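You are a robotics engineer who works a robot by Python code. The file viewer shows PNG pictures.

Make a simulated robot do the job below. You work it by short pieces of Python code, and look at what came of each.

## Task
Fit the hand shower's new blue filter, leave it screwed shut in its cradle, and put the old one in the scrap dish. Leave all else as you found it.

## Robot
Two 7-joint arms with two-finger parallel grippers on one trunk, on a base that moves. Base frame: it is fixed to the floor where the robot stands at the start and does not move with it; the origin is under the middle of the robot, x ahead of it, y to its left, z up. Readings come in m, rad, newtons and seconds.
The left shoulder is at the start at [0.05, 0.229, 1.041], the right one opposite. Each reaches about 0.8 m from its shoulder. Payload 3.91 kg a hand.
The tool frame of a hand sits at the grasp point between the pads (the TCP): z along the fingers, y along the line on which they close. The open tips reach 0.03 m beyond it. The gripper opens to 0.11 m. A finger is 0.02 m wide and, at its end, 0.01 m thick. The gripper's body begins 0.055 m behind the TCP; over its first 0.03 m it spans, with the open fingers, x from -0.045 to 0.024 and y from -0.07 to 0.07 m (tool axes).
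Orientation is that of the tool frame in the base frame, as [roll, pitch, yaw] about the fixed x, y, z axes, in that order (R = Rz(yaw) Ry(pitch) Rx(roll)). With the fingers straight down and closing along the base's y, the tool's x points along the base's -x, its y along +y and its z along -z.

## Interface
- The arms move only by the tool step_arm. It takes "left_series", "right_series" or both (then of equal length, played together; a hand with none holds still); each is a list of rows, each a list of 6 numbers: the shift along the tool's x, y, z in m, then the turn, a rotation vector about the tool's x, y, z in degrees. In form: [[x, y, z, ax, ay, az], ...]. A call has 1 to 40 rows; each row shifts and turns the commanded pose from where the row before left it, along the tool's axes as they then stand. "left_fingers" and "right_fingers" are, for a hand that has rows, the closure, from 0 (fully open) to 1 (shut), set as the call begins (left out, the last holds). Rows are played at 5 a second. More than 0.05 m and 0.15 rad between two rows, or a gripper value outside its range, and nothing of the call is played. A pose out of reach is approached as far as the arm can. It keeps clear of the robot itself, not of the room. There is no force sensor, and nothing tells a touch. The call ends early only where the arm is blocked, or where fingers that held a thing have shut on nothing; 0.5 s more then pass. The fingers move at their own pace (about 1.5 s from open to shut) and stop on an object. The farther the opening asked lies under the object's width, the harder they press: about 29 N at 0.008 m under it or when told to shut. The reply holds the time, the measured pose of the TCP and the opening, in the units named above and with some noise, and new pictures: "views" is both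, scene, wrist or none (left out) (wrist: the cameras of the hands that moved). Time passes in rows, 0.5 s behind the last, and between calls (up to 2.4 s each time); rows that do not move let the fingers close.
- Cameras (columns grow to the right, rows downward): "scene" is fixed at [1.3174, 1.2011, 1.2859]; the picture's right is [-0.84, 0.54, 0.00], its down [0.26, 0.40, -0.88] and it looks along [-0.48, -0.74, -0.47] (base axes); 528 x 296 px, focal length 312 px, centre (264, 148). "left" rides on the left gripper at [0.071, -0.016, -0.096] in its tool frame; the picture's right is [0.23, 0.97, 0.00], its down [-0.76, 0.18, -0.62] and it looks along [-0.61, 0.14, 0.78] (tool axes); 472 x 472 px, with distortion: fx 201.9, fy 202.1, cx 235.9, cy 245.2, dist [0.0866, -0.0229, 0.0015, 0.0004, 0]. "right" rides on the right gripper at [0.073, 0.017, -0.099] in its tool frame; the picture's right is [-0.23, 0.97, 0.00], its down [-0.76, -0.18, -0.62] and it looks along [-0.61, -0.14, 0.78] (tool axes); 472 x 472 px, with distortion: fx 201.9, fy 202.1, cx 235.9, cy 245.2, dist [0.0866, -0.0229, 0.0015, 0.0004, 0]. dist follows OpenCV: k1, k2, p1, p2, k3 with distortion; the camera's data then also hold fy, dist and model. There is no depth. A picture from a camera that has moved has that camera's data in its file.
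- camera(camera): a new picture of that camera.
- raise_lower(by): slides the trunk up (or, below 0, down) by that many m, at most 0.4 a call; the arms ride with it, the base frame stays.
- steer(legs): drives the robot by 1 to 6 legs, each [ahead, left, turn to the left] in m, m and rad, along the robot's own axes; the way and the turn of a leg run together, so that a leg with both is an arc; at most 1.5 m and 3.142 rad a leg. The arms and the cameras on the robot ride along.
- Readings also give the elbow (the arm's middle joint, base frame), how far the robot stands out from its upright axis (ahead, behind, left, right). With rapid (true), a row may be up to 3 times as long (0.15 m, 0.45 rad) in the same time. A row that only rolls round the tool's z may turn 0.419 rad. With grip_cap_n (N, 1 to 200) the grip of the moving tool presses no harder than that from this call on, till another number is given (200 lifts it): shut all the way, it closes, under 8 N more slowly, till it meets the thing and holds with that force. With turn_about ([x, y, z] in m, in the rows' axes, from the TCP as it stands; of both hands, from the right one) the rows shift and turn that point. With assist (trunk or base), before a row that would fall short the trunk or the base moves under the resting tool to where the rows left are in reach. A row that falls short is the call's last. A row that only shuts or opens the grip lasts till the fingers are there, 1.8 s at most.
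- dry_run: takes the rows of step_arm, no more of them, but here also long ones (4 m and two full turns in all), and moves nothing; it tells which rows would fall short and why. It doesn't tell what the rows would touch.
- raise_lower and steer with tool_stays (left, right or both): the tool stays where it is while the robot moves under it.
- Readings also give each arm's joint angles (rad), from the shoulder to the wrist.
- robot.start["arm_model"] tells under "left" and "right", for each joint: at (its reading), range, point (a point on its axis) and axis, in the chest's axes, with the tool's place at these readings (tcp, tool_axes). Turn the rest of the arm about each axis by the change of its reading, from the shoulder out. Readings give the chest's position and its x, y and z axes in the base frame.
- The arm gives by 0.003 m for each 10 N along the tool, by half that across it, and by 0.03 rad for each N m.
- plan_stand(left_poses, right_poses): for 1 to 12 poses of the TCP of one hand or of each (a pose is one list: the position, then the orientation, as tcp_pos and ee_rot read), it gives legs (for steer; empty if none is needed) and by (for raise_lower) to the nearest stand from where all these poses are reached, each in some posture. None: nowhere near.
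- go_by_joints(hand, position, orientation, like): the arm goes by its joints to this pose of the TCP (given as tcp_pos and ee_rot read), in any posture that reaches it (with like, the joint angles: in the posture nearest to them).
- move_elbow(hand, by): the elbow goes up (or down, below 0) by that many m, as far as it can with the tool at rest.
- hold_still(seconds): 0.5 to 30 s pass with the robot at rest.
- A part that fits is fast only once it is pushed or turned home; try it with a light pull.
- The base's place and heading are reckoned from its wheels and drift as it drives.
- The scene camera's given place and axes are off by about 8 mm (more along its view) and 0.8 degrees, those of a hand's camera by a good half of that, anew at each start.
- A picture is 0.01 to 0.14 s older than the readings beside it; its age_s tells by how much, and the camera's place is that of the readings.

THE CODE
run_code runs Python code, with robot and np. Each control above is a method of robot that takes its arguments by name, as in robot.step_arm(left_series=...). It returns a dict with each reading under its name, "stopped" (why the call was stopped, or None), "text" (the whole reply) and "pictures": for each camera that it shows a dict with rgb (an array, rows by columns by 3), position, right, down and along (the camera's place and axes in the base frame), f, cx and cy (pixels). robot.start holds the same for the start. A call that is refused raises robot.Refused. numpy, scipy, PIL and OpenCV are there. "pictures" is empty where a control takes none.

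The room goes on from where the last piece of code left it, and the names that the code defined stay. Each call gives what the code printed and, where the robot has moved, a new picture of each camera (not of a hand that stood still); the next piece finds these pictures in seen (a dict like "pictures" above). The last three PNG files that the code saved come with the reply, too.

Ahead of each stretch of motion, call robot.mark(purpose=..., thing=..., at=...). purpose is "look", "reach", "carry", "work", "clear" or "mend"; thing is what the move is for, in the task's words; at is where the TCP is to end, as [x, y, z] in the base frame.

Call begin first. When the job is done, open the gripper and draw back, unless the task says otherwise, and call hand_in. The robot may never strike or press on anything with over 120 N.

Request:
begin()

```text
The code runs in /workdir/runs/start0.
clock: 0.0
left_tcp_pos: [0.311, 0.2762, 1.0913]
left_ee_rot: [3.141, 0.001, 3.141]
left_grip_width: 0.1098
left_joint angles: [-0.117, 2.201, 0.684, 2.025, -0.775, 1.689, -2.375]
left_elbow: [0.0878, 0.4733, 1.2294]
right_tcp_pos: [0.4131, -0.0519, 1.0493]
right_ee_rot: [3.14, -0.001, 3.141]
right_grip_width: 0.11
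right_joint angles: [1.765, 0.33, -1.176, 1.618, -1.344, 2.011, -1.765]
right_elbow: [0.3407, -0.3134, 1.107]
trunk travel left (down, up): [-0.261, 0.242]
robot x, y, heading: [0.0006, -0.0005, 0.004]
stands out: [0.458, 0.295, 0.546, 0.379]
chest position: [-0.0007, 0.0003, 1.0432]
chest axes: [[1.0, 0.0, 0.0], [0.0, 1.0, 0.0], [0.0, 0.0, 1.0]]
at 0 s; pictures: scene, right, left
```

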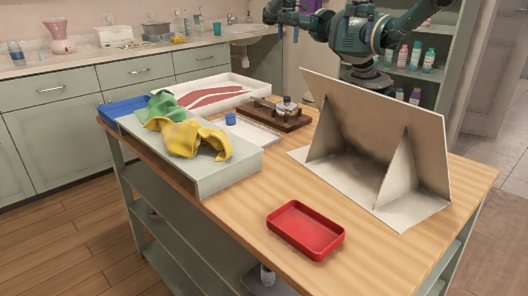

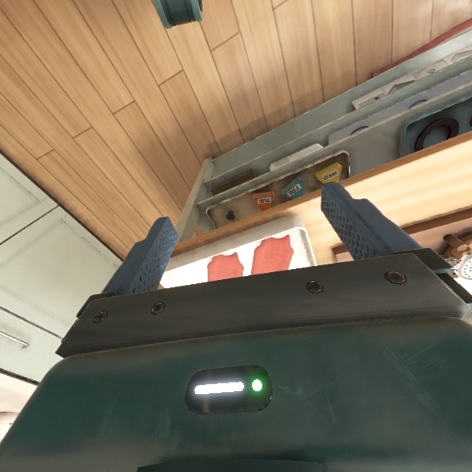

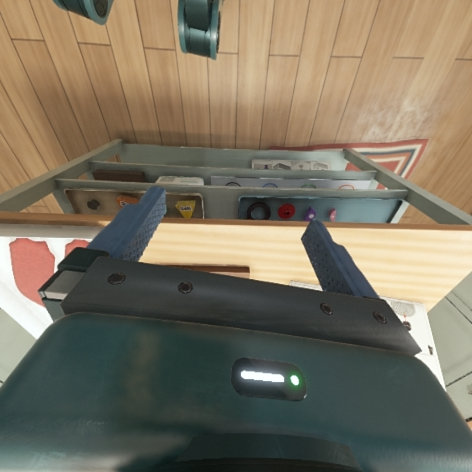

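```python
import cv2, PIL.Image as I
print(robot.start.keys())
print(robot.start['text'])
print(robot.start['arm_model'])
for k,p in robot.start['pictures'].items():
    print(k,{a:b for a,b in p.items() if a!='rgb'})
def crop(p,box,s,name):
    im=p['rgb'] if isinstance(p,dict) else p
    x0,y0,x1,y1=box
    c=cv2.resize(im[y0:y1,x0:x1],None,fx=s,fy=s,interpolation=cv2.INTER_CUBIC)
    I.fromarray(c).save(name)
sc=robot.start['pictures']['scene']
crop(sc,(0,0,528,296),3,'a.png')
crop(sc,(200,70,340,160),9,'b.png')
```

```text
dict_keys(['stopped', 'text', 'clock', 'left_tcp_pos', 'left_ee_rot', 'left_grip_width', 'left_joint angles', 'left_elbow', 'right_tcp_pos', 'right_ee_rot', 'right_grip_width', 'right_joint angles', 'right_elbow', 'trunk travel left (down, up)', 'robot x, y, heading', 'stands out', 'chest position', 'chest axes', 'pictures', 'arm_model'])
clock: 0.0
left_tcp_pos: [0.311, 0.2762, 1.0913]
left_ee_rot: [3.141, 0.001, 3.141]
left_grip_width: 0.1098
left_joint angles: [-0.117, 2.201, 0.684, 2.025, -0.775, 1.689, -2.375]
left_elbow: [0.0878, 0.4733, 1.2294]
right_tcp_pos: [0.4131, -0.0519, 1.0493]
right_ee_rot: [3.14, -0.001, 3.141]
right_grip_width: 0.11
right_joint angles: [1.765, 0.33, -1.176, 1.618, -1.344, 2.011, -1.765]
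right_elbow: [0.3407, -0.3134, 1.107]
trunk travel left (down, up): [-0.261, 0.242]
robot x, y, heading: [0.0006, -0.0005, 0.004]
stands out: [0.458, 0.295, 0.546, 0.379]
chest position: [-0.0007, 0.0003, 1.0432]
chest axes: [[1.0, 0.0, 0.0], [0.0, 1.0, 0.0], [0.0, 0.0, 1.0]]
{'left': {'at': [-0.11641, 2.20138, 0.6833, 2.02406, -0.77545, 1.68861, -2.37609], 'range': [[-1.15192, 2.96706], [-0.40143, 2.56563], [-2.56563, 2.56563], [0.03491, 2.51327], [-2.86234, 2.86234], [-2.00713, 2.00713], [-3.00197, 3.00197]], 'point': [[0.05, 0.1646, 0.0], [0.05, 0.229, 0.0], [0.0564, 0.3041, 0.0545], [0.0878, 0.4719, 0.1899], [0.165, 0.4171, 0.2154], [0.311, 0.2767, 0.2394], [0.311, 0.2767, 0.1844]], 'axis': [[0.0, -1.0, 0.0], [0.9932, 0.0, -0.1162], [-0.0685, -0.8077, -0.5856], [0.5543, 0.4572, -0.6955], [-0.7157, 0.6884, -0.1178], [0.6933, 0.7207, -0.0005], [0.0002, 0.0005, 1.0]], 'slides': [False, False, False, False, False, False, False], 'tcp': [0.311, 0.2766, 0.0494], 'tool_axes': [[-1.0, 0.0005, 0.0002], [0.0005, 1.0, -0.0005], [-0.0002, -0.0005, -1.0]]}, 'right': {'at': [1.76505, 0.32952, -1.1767, 1.61827, -1.3446, 2.00992, -1.76505], 'range': [[-1.15192, 2.96706], [-0.40143, 2.56563], [-2.56563, 2.56563], [0.03491, 2.51327], [-2.86234, 2.86234], [-2.00713, 2.00713], [-3.00197, 3.00197]], 'point': [[0.05, -0.1646, 0.0], [0.05, -0.229, 0.0], [0.1363, -0.2591, 0.017], [0.3422, -0.3118, 0.0653], [0.3777, -0.2322, 0.1102], [0.4134, -0.051, 0.1969], [0.4134, -0.051, 0.1419]], 'axis': [[0.0, -1.0, 0.0], [0.1931, 0.0, -0.9812], [0.9284, -0.3235, 0.1827], [-0.3001, -0.3633, 0.882], [0.1747, 0.8881, 0.4252], [-0.9812, 0.1931, -0.0001], [0.0001, 0.0, -1.0]], 'slides': [False, False, False, False, False, False, False], 'tcp': [0.4134, -0.051, 0.0069], 'tool_axes': [[-1.0, 0.0, -0.0001],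 [0.0, 1.0, 0.0], [0.0001, 0.0, -1.0]]}}
scene {'position': array([1.3174, 1.2011, 1.2859]), 'right': array([-0.8408,  0.5413,  0.    ]), 'down': array([ 0.2571,  0.3993, -0.8801]), 'along': array([-0.4764, -0.74  , -0.4749]), 'f': 312.4, 'cx': 264.0, 'cy': 148.0, 'age_s': 0.046}
right {'position': array([ 0.3402, -0.0338,  1.1481]), 'right': array([2.280e-01, 9.736e-01, 3.000e-04]), 'down': array([ 0.7607, -0.1783,  0.6242]), 'along': array([ 0.6079, -0.142 , -0.7812]), 'f': 201.9, 'cx': 235.9, 'cy': 245.2, 'fy': 202.1, 'dist': array([ 0.0866, -0.0229,  0.0015,  0.0004,  0.    ]), 'model': 'radial', 'age_s': 0.035}
left {'position': array([0.2385, 0.2594, 1.1877]), 'right': array([-2.262e-01,  9.741e-01,  1.000e-04]), 'down': array([0.7619, 0.177 , 0.623 ]), 'along': array([ 0.6068,  0.141 , -0.7822]), 'f': 201.9, 'cx': 235.9, 'cy': 245.2, 'fy': 202.1, 'dist': array([ 0.0866, -0.0229,  0.0015,  0.0004,  0.    ]), 'model': 'radial', 'age_s': 0.03}
at 0 s; pictures: a.png, b.png
```

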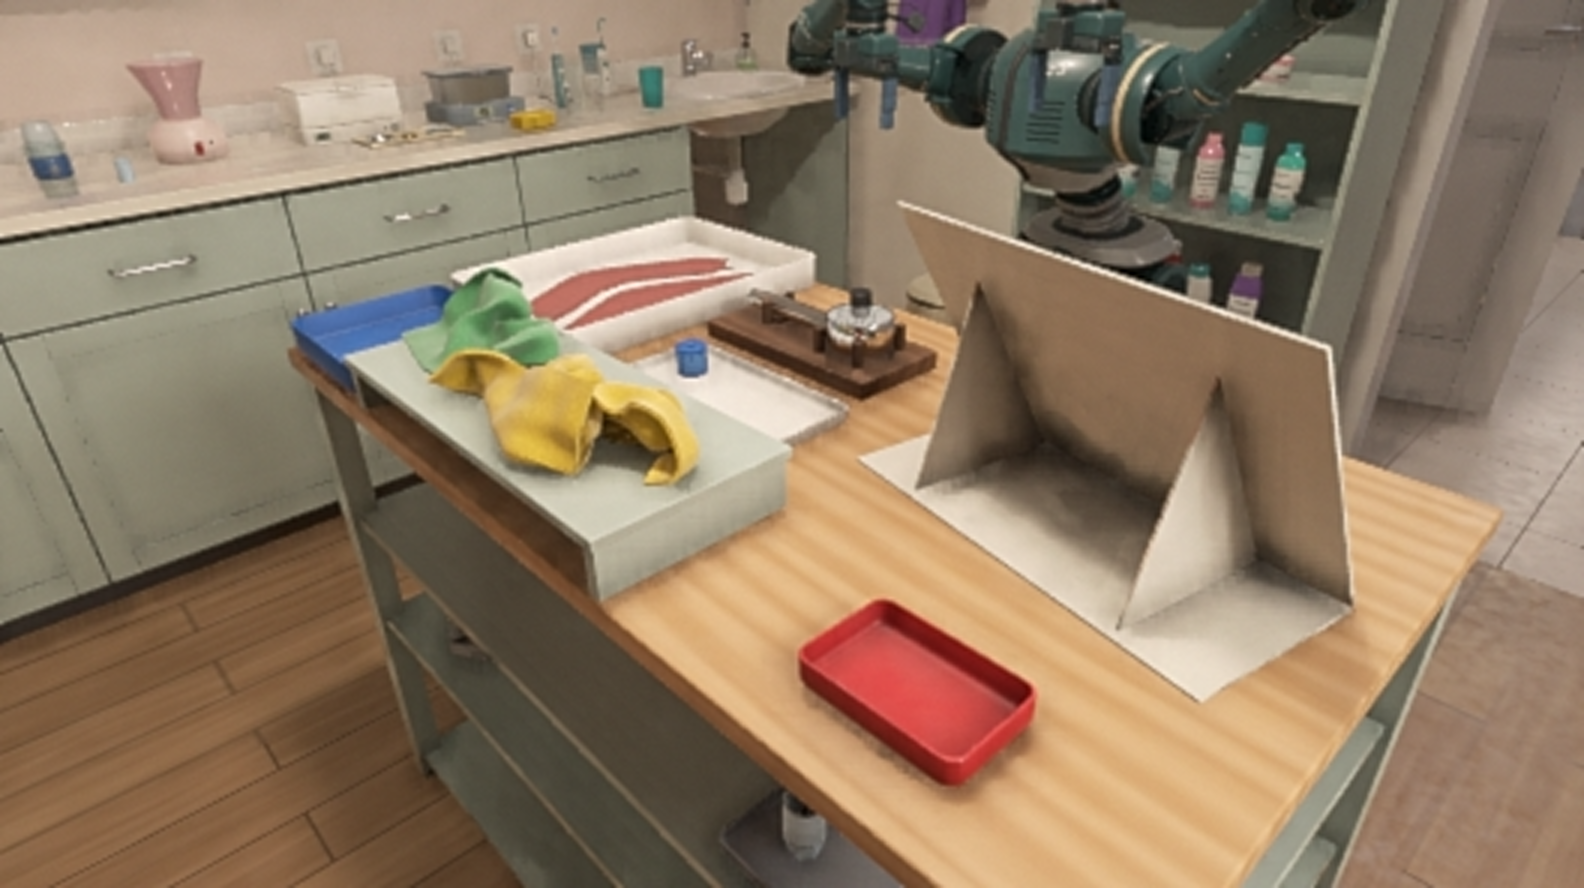

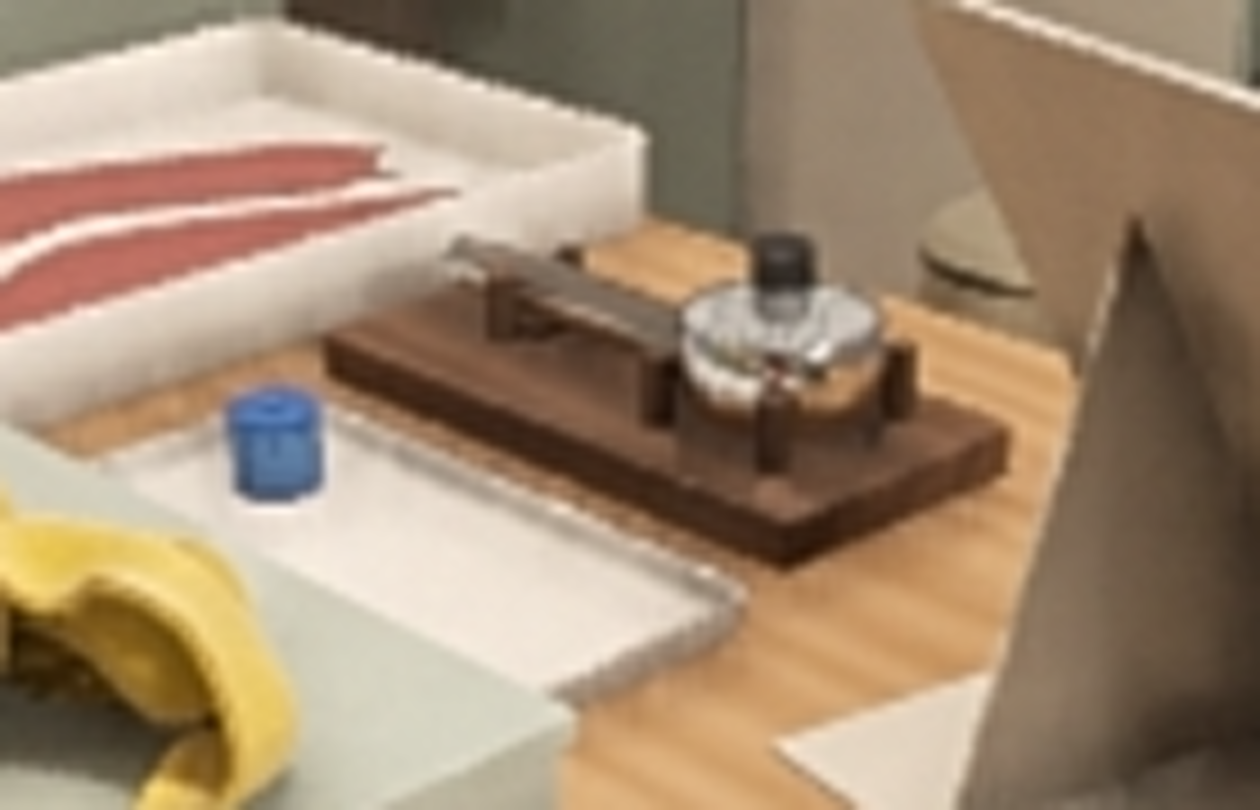

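```python
def avg(cam,n=6):
    ps=[robot.camera(camera=cam)['pictures'][cam] for _ in range(n)]
    p=dict(ps[-1]); p['rgb']=np.mean([q['rgb'].astype(float) for q in ps],0).round().astype(np.uint8)
    for k in ('position','right','down','along'):
        p[k]=np.mean([q[k] for q in ps],0)
    return p
r=robot.camera(camera='scene'); print(r['text'])
S0=avg('scene');L0=avg('left',3);R0=avg('right',3)
crop(L0,(0,100,472,400),3,'a.png')
crop(R0,(100,100,472,340),4,'b.png')
crop(S0,(80,60,370,280),5,'c.png')
print(robot.camera(camera='scene')['text'])
```

```text
taken
taken
at 0 s; pictures: a.png, b.png, c.png
```

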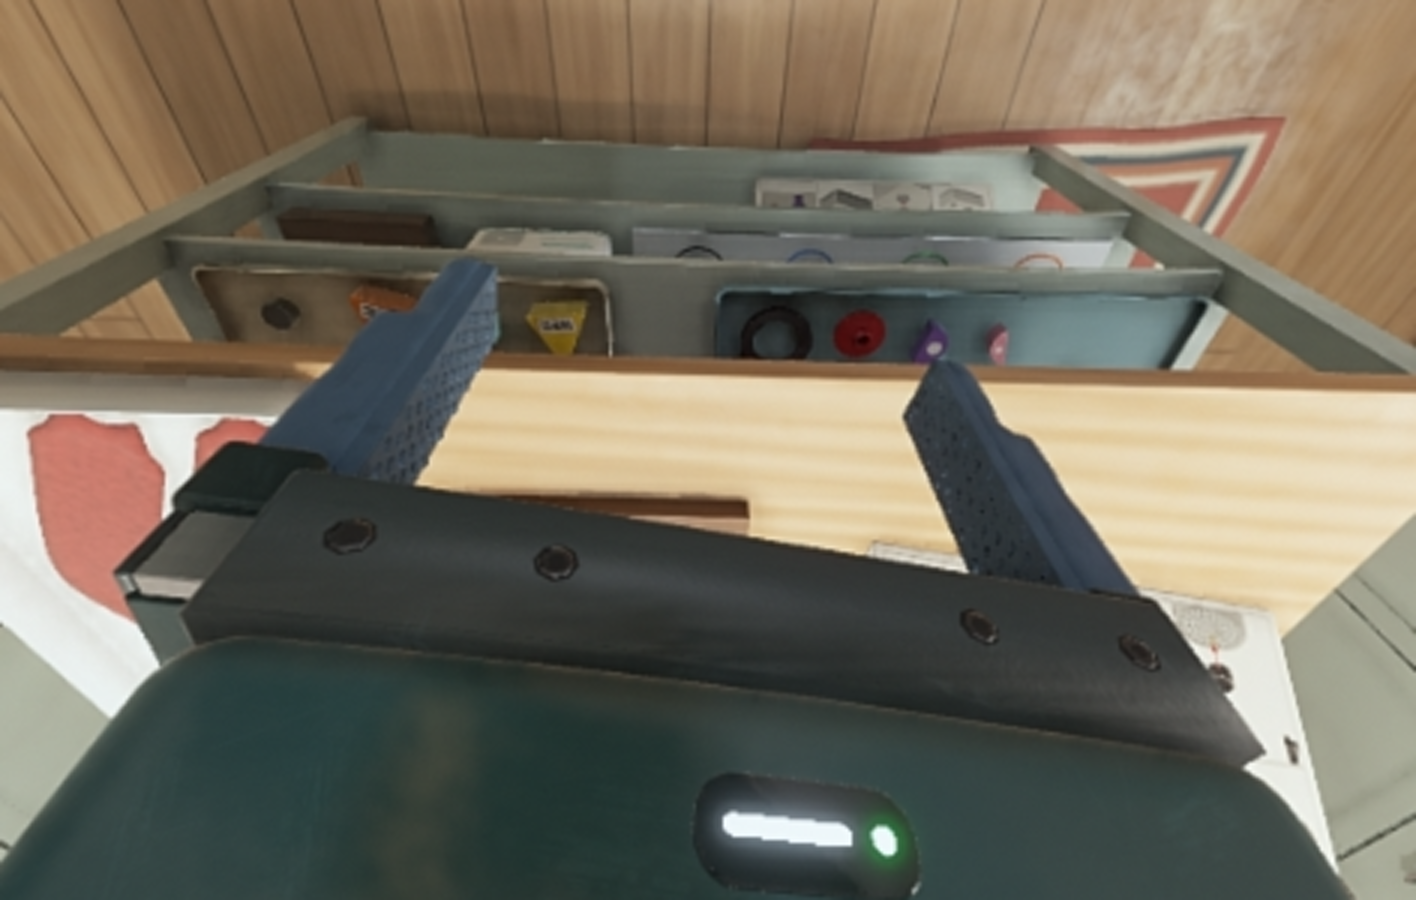

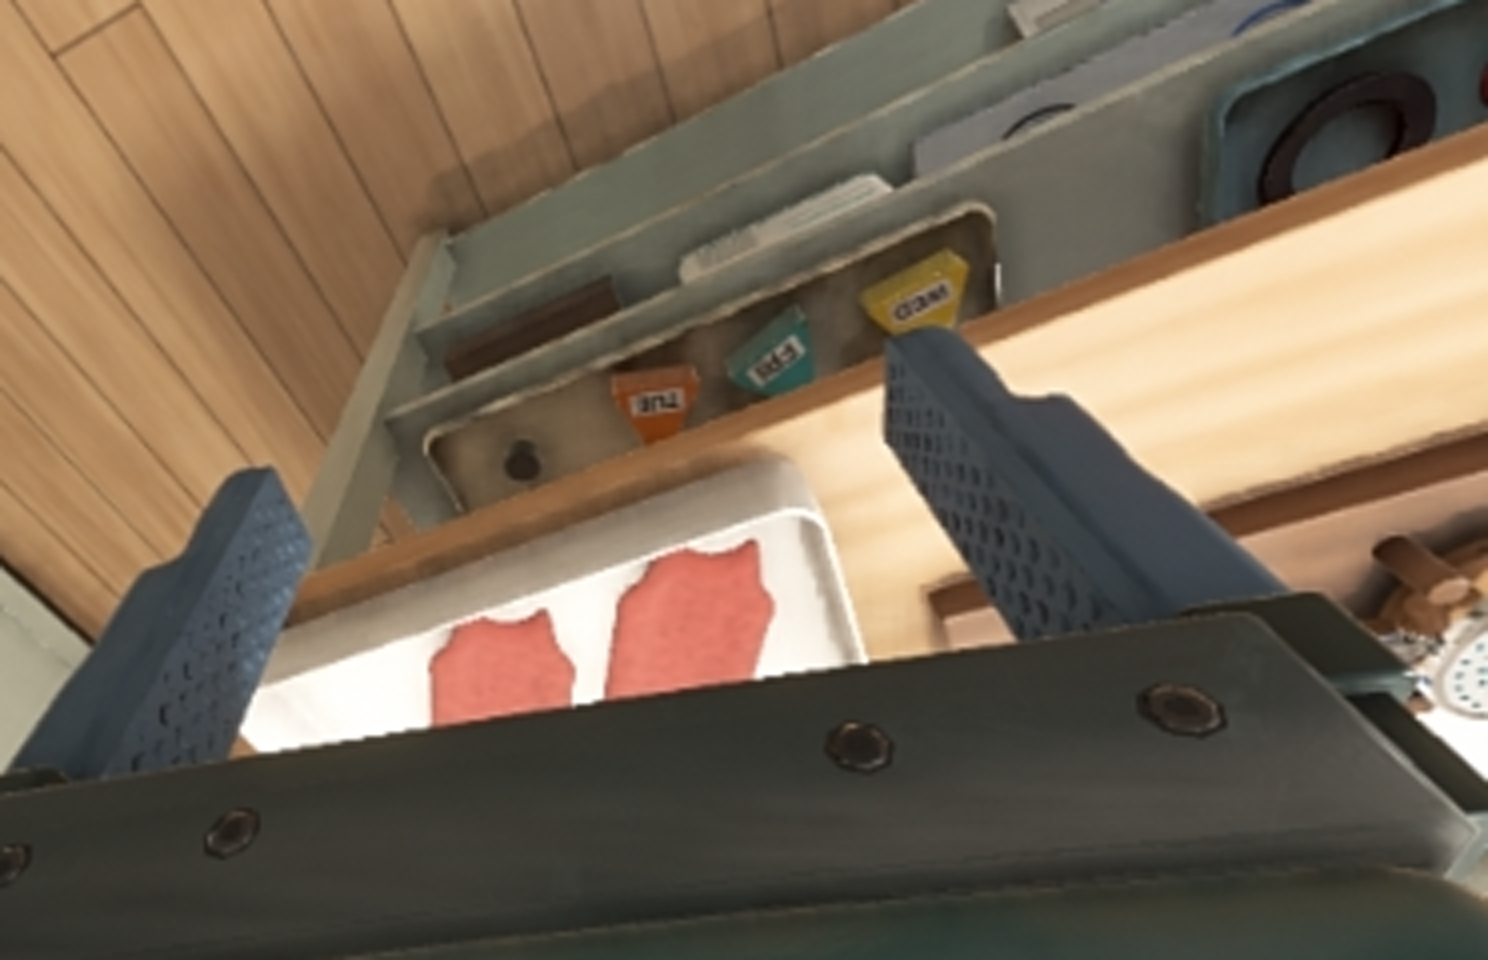

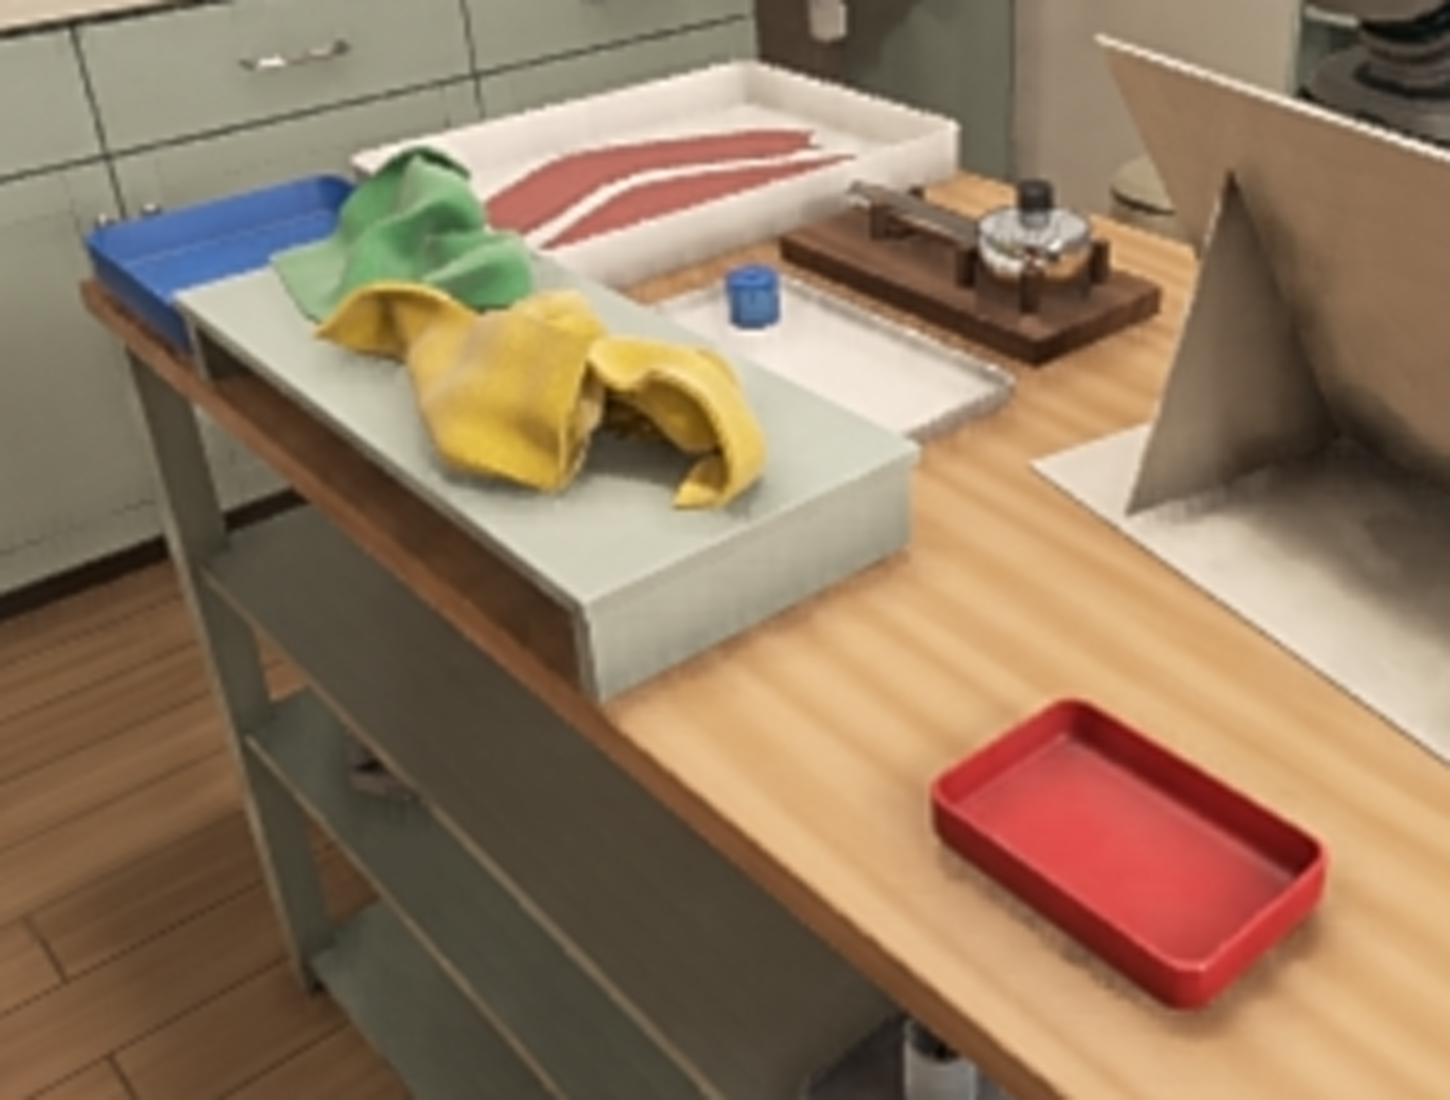

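```python
from scipy.spatial.transform import Rotation as Rot
from scipy.optimize import least_squares
np.set_printoptions(precision=4,suppress=True,linewidth=150)
def Kof(p): return np.array([[p['f'],0,p['cx']],[0,p.get('fy',p['f']),p['cy']],[0,0,1.]])
def Dof(p): return np.array(p.get('dist',np.zeros(5)),float)
def Rof(p):
    M=np.array([p['right'],p['down'],p['along']],float).T
    u,_,vt=np.linalg.svd(M); return u@vt
def ray(p,u,v):
    n=cv2.undistortPointsIter(np.array([[[u,v]]],float),Kof(p),Dof(p),None,None,(3,50,1e-9))[0,0] if hasattr(cv2,'undistortPointsIter') else cv2.undistortPoints(np.array([[[u,v]]],float),Kof(p),Dof(p))[0,0]
    d=Rof(p)@np.array([n[0],n[1],1.]); return np.array(p['position'],float),d/np.linalg.norm(d)
def onz(p,u,v,z):
    o,d=ray(p,u,v); return o+d*(z-o[2])/d[2]
def proj(p,X):
    X=np.atleast_2d(np.array(X,float)); c=(X-np.array(p['position']))@Rof(p)
    return cv2.projectPoints(c,np.zeros(3),np.zeros(3),Kof(p),Dof(p))[0][:,0]
def tri(*obs):
    A=np.zeros((3,3));b=np.zeros(3);rs=[]
    for p,u,v in obs:
        o,d=ray(p,u,v);M=np.eye(3)-np.outer(d,d);A+=M;b+=M@o;rs.append((o,M))
    X=np.linalg.solve(A,b);return X,np.array([np.linalg.norm(M@(X-o)) for o,M in rs])
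def uc(box,s,x,y): return box[0]+(x+.5)/s-.5, box[1]+(y+.5)/s-.5
# cradle base corner near robot, left
print(tri((S0,*uc((200,70),9,1008,425)),(L0,*uc((0,100),3,749,518))))
print(tri((S0,*uc((200,70),9,1005,468)),(L0,*uc((0,100),3,747,500))))
# white tray's corner
print(tri((S0,*uc((200,70),9,640,133)),(R0,*uc((100,100),4,815,515))))
```

```text
(array([0.5829, 0.3792, 0.8348]), array([0.0064, 0.0064]))
(array([0.5821, 0.3784, 0.8147]), array([0.0065, 0.0065]))
(array([0.5413, 0.0368, 0.8664]), array([0.009, 0.009]))
at 0 s; pictures: none, as the robot has not moved
```

```python
zt=0.812
for n,(x,y,z) in dict(knob=(783,245,zt+.095),head=(783,320,zt+.065),filt=(280,480,zt+.003),cr1=(785,570,zt),cr2=(325,375,zt),tr1=(748,598,zt+.012),tr2=(300,392,zt+.012)).items():
    print(n,onz(S0,*uc((200,70),9,x,y),z))
for n,(x,y,z) in dict(e1=(860,459,zt),e2=(1200,700,zt),e3=(1353,605,zt),red=(917,690,zt+.01),t1=(1502,512,zt),t2=(290,350,zt),blue=(380,325,zt+.02),sh1=(600,600,zt),sh2=(786,510,zt),et1=(899,202,zt+.25),et2=(1330,347,zt+.25)).items():
    print(n,onz(S0,*uc((0,0),3,x,y),z))
print(proj(S0,[[0.311,0.2762-.06,1.0613],[0.311,0.2762+.06,1.0613],[.4131,-.0519-.06,1.0193],[.4131,-.0519+.06,1.0193]])*3)
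print(tri((S0,*uc((200,70),9,783,320)),(R0,474,266)))
```

```text
knob [0.6535 0.3228 0.907 ]
head [0.6564 0.3284 0.877 ]
filt [0.8428 0.2342 0.815 ]
cr1 [0.7144 0.412  0.812 ]
cr2 [0.768  0.1339 0.812 ]
tr1 [0.7556 0.444  0.824 ]
tr2 [0.8006 0.1727 0.824 ]
e1 [0.8002 0.5259 0.812 ]
e2 [0.8055 0.9382 0.812 ]
e3 [0.6087 0.937  0.812 ]
red [0.9749 0.83   0.822 ]
t1 [0.3533 0.9351 0.812 ]
t2 [ 1.2545 -0.1149  0.812 ]
blue [ 1.1435 -0.0892  0.832 ]
sh1 [1.1183 0.6012 0.812 ]
sh2 [0.9175 0.5677 0.812 ]
et1 [0.7382 0.4911 1.062 ]
et2 [0.7413 0.9253 1.062 ]
[[1015.1376  120.183 ]
 [1080.9507  133.3561]
 [ 822.4066  123.9684]
 [ 866.5532  135.4166]]
(array([0.6689, 0.3142, 0.879 ]), array([0.0188, 0.0188]))
at 0 s; pictures: none, as the robot has not moved
```

```python
from scipy.spatial.transform import Slerp
RD=np.diag([-1.,1,-1])
def Rz(a): return Rot.from_euler('z',a,degrees=True).as_matrix()
def Ry(a): return Rot.from_euler('y',a,degrees=True).as_matrix()
def Rx(a): return Rot.from_euler('x',a,degrees=True).as_matrix()
def ori(yaw=0,tilt=0): return Rz(yaw)@Ry(-tilt)@RD
def pose(r,h): return np.array(r[h+'_tcp_pos'],float),Rot.from_euler('xyz',r[h+'_ee_rot']).as_matrix()
CAM={}
for h,P in (('left',L0),('right',R0)):
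    t,R=pose(robot.start,h); CAM[h]=(R.T@(P['position']-t),R.T@Rof(P))
def vcam(h,t,R):
    p={k:L0[k] for k in ('f','fy','cx','cy','dist')}
    p['position']=np.array(t)+R@CAM[h][0];M=R@CAM[h][1];p['right'],p['down'],p['along']=M.T;return p
maskL=np.array([(0,385),(47,322),(40,290),(60,262),(87,247),(120,205),(150,186),(166,188),(166,215),(138,261),(322,291),(301,238),(312,220),(345,245),(385,300),(422,352),(472,425),(472,472),(0,472)])
def sim(t,R,name):
    p=vcam('left',t,R);im=np.full((472,472,3),255,np.uint8)
    def poly(P,c):
        P=np.array(P);Q=np.concatenate([np.linspace(P[i],P[(i+1)%len(P)],10) for i in range(len(P))])
        cv2.polylines(im,[proj(p,Q).astype(np.int32)],True,c,2)
    cv2.fillPoly(im,[maskL.astype(np.int32)],(200,200,200))
    poly([(.61,.51,.82),(.61,.93,.82),(.74,.93,1.06),(.74,.5,1.06)],(0,0,0))
    poly([(.714,.412,.83),(.768,.134,.83),(.64,.11,.83),(.583,.38,.83)],(120,60,0))
    poly([(.756,.444,.82),(.80,.17,.82),(.93,.19,.82),(.89,.47,.82)],(0,0,255))
    poly([(.92,.75,.82),(.92,.91,.82),(1.03,.91,.82),(1.03,.75,.82)],(255,0,0))
    return im
ims=[sim(t,ori(y,k),'') for t,y,k in [((.48,.48,1.10),10,35),((.50,.52,1.12),20,45),((.5,.45,1.10),25,40),((.52,.55,1.12),0,45),((.48,.55,1.08),0,55),((.5,.5,1.1),0,55)]]
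I.fromarray(np.vstack([np.hstack(ims[:3]),np.hstack(ims[3:])])).save('a.png')
```

```text
at 0 s; pictures: a.png
```

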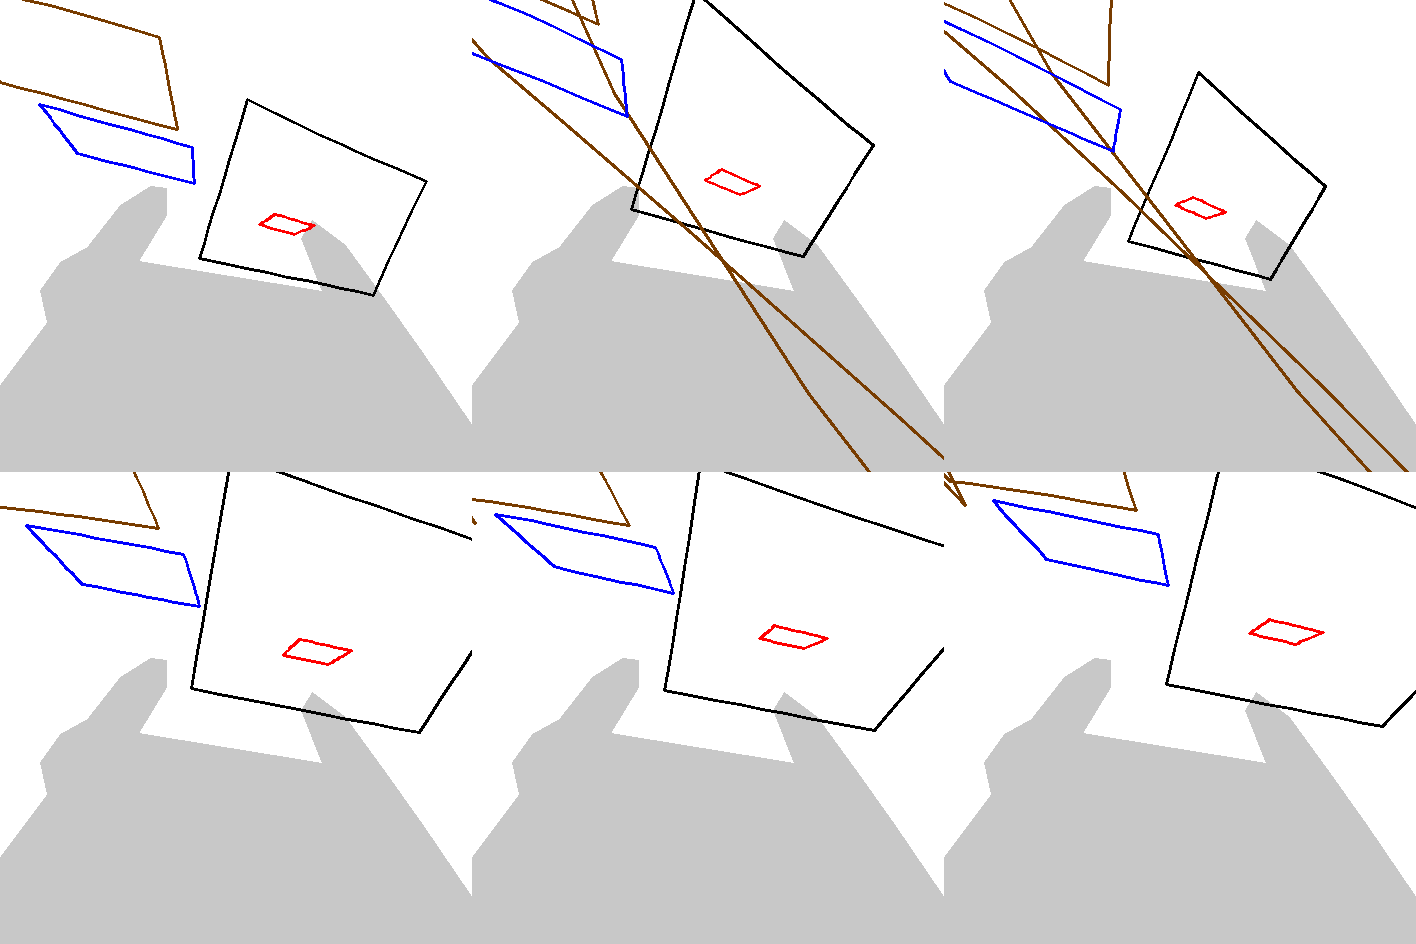

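```python
for z in (0.81,0.83,0.85):
    print(z,[onz(L0,*uc((0,100),3,x,y),z) for x,y in ((20,365),(700,380),(1400,388))],[onz(R0,*uc((100,100),4,x,y),z) for x,y in ((330,610),(1400,190))])
print('legs',onz(L0,*uc((0,100),3,360,118),0),onz(L0,*uc((0,100),3,1040,148),0),onz(R0,*uc((100,100),4,432,232),0))
print('wheel',onz(L0,200,57,0.08),onz(L0,95,22,0.08),onz(R0,180,26,0.08))
print(robot.plan_stand(left_poses=[[.66,.32,.9,3.1416,0,3.1416],[.84,.23,.85,3.1416,0,3.1416],[.82,.37,.87,3.1416,0,3.1416]]))
print(robot.plan_stand(left_poses=[[.97,.83,.87,3.1416,0,3.1416]]))
```

```text
0.81 [array([ 0.5764, -0.1467,  0.81  ]), array([0.4807, 0.3091, 0.81  ]), array([0.3783, 0.7903, 0.81  ])] [array([ 0.5952, -0.2144,  0.81  ]), array([0.4948, 0.2525, 0.81  ])]
0.83 [array([ 0.5585, -0.1252,  0.83  ]), array([0.4679, 0.3064, 0.83  ]), array([0.3709, 0.7621, 0.83  ])] [array([ 0.5801, -0.2037,  0.83  ]), array([0.4857, 0.2356, 0.83  ])]
0.85 [array([ 0.5406, -0.1037,  0.85  ]), array([0.4551, 0.3038, 0.85  ]), array([0.3635, 0.734 , 0.85  ])] [array([ 0.565, -0.193,  0.85 ]), array([0.4765, 0.2187, 0.85  ])]
legs [ 0.6133 -0.2689  0.    ] [0.3905 0.8968 0.    ] [ 0.6157 -0.2532  0.    ]
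wheel [0.2137 0.1094 0.08  ] [ 0.2145 -0.2653  0.08  ] [ 0.1688 -0.1948  0.08  ]
{'stopped': None, 'text': 'legs: [[0.225, 0.0, 0.0], [0.0, 0.0, -0.524]]\nby: 0.0', 'legs': [[0.225, 0.0, 0.0], [0.0, 0.0, -0.524]], 'by': 0.0, 'pictures': {}}
{'stopped': None, 'text': 'legs: None\nby: None', 'legs': None, 'by': None, 'pictures': {}}
at 0 s; pictures: scene
```

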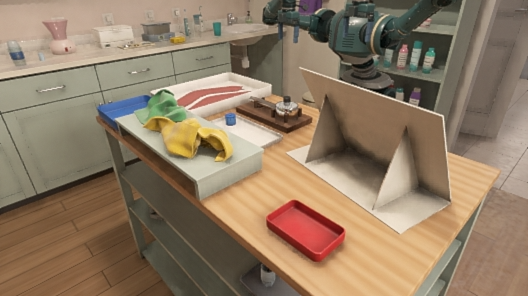

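```python
ST={'r':robot.start}
CMD={h:pose(robot.start,h) for h in ('left','right')}
def path(p0,way,v=0.04,w=0.13,ease=True,nmin=2):
    """poses through the waypoints, corners rounded, eased at both ends"""
    P=[p0]+[(np.array(t,float),R) for t,R in way]
    L=[max(np.linalg.norm(b[0]-a[0])/v,Rot.from_matrix(a[1].T@b[1]).magnitude()/w,1e-6) for a,b in zip(P,P[1:])]
    S=np.r_[0,np.cumsum(L)];sl=Slerp(S,Rot.from_matrix([p[1] for p in P]));T=np.array([p[0] for p in P])
    n=max(nmin,int(np.ceil(S[-1]+(2 if ease else 0))))
    sp=np.ones(n)
    if ease and n>=4: sp[0]=sp[-1]=.33;sp[1]=sp[-2]=.7
    s=np.clip(np.cumsum(sp)/sp.sum()*S[-1],0,S[-1]);out=[]
    for x in s:
        d=min(0.8,x,S[-1]-x);xs=np.linspace(x-d,x+d,9)
        out.append((np.array([np.interp(xs,S,T[:,i]).mean() for i in range(3)]),sl(x).as_matrix()))
    return out
def torows(p0,ps):
    rows=[]
    for p in ps:
        rows.append([float(x) for x in np.r_[p0[1].T@(p[0]-p0[0]),Rot.from_matrix(p0[1].T@p[1]).as_rotvec(degrees=True)]]);p0=p
    return rows
def show(r,hs=('left',)):
    print('t',r['clock'],'stopped',r['stopped'])
    for h in hs:
        t,R=pose(r,h);print(h,t,'err mm',(t-CMD[h][0])*1000,'rot err',Rot.from_matrix(R@CMD[h][1].T).as_rotvec(degrees=True).round(2),'w',r[h+'_grip_width'],'q',r[h+'_joint angles'],'elb',r[h+'_elbow'])
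def play(h,ps,f=None,dry=False,**k):
    rows=torows(CMD[h],ps)
    if dry: return robot.dry_run(**{h+'_series':rows})['text']
    if f is not None: k[h+'_fingers']=float(f)
    r=robot.step_arm(**{h+'_series':rows},**k);ST['r']=r;CMD[h]=ps[-1];show(r,(h,))
    if r['stopped']: print(r['text']);CMD[h]=pose(r,h)
    return r
def go(h,way,f=None,v=0.04,w=0.13,dry=False,nmin=2,**k):
    return play(h,path(CMD[h],way,v,w,nmin=nmin),f,dry,**k)
def fo(w): return 1-w/0.11
W=[((.52,.53,1.11),ori(2,38))]
print(go('left',W,dry=True))
robot.mark(purpose='look',thing='hand shower and its instruction sheet',at=[.52,.53,1.11])
r=go('left',W)
L1=avg('left',6)
I.fromarray(cv2.resize(L1['rgb'][:300][::-1,::-1],None,fx=3.3,fy=3.3,interpolation=cv2.INTER_CUBIC)).save('a.png')
```

```text
left hand would fall short: row 10, 11 (row 10: joint 7 at its end (1 is at the shoulder); short by 0.013 m and 0.017 rad; another posture of the arm reaches the last pose; with assist the robot looks for a place from which the rows are in reach)
t 3.3 stopped None
left [0.5063 0.5152 1.1056] err mm [-13.7 -14.8  -4.4] rot err [-0.12  2.47  0.42] w 0.1098 q [-0.932, 1.869, 1.471, 1.37, -1.573, 1.494, -3.009] elb [0.1402, 0.5208, 1.1054]
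at 3 s; pictures: scene, left, a.png
```

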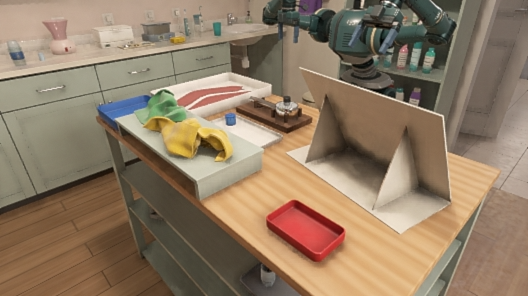

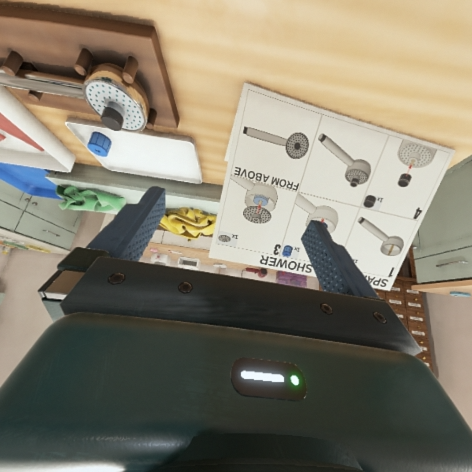

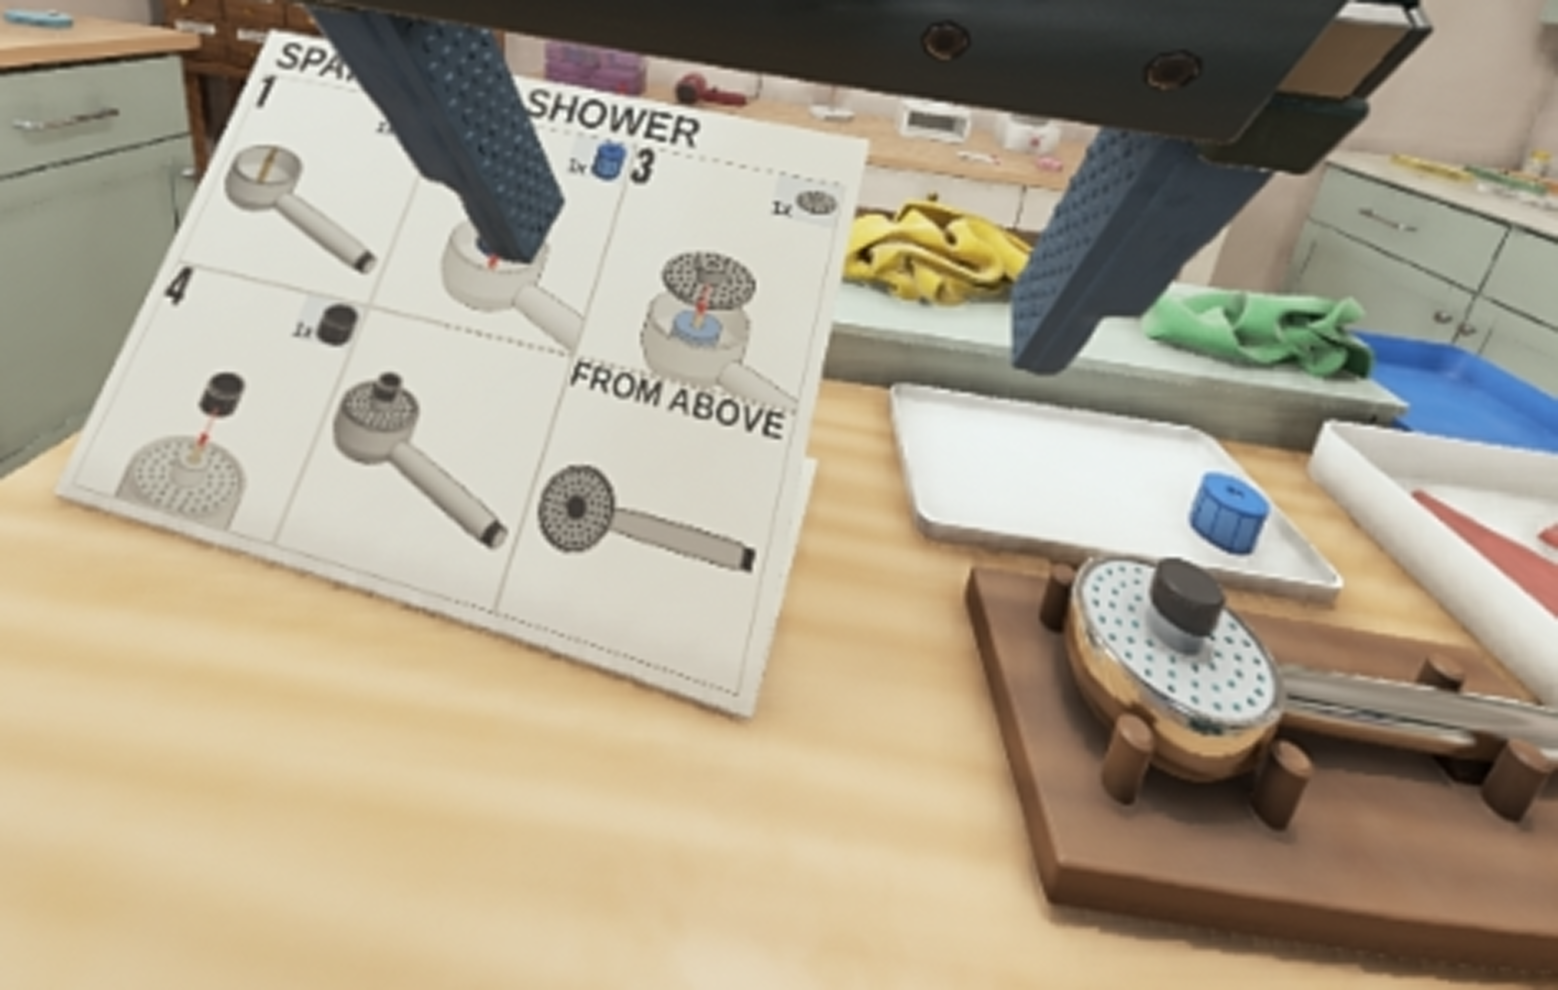

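```python
print(r['text'])
crop(L1,(0,10,220,200),7,'a.png')
H=cv2.getPerspectiveTransform(np.float32([(389,291),(208.5,257.5),(244.5,82.5),(455,150)]),np.float32([(20,20),(1420,20),(1420,1000),(20,1000)]))
I.fromarray(cv2.warpPerspective(L1['rgb'],H,(1440,1020),flags=cv2.INTER_CUBIC)).save('b.png')
```

```text
clock: 3.3
left_tcp_pos: [0.5063, 0.5152, 1.1056]
left_ee_rot: [-3.141, 0.62, -3.099]
left_grip_width: 0.1098
left_joint angles: [-0.932, 1.869, 1.471, 1.37, -1.573, 1.494, -3.009]
left_elbow: [0.1402, 0.5208, 1.1054]
left hand out of reach, approached as far as the arm can: row 10 (row 10: joint 7 at its end (1 is at the shoulder); short by 0.008 m and 0.017 rad)
right_tcp_pos: [0.413, -0.0519, 1.0492]
right_ee_rot: [3.14, -0.001, 3.141]
right_grip_width: 0.11
right_joint angles: [1.765, 0.33, -1.176, 1.62, -1.346, 2.009, -1.765]
right_elbow: [0.3407, -0.3134, 1.107]
left joints allow a turn about the tool's z of: [0.0, -5.934]
trunk travel left (down, up): [-0.261, 0.242]
robot x, y, heading: [0.0006, -0.0005, 0.004]
stands out: [0.535, 0.295, 0.585, 0.379]
chest position: [-0.0007, 0.0003, 1.0437]
chest axes: [[1.0, 0.0, 0.0], [0.0, 1.0, 0.0], [0.0, 0.0, 1.0]]
at 3 s; pictures: a.png, b.png
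```

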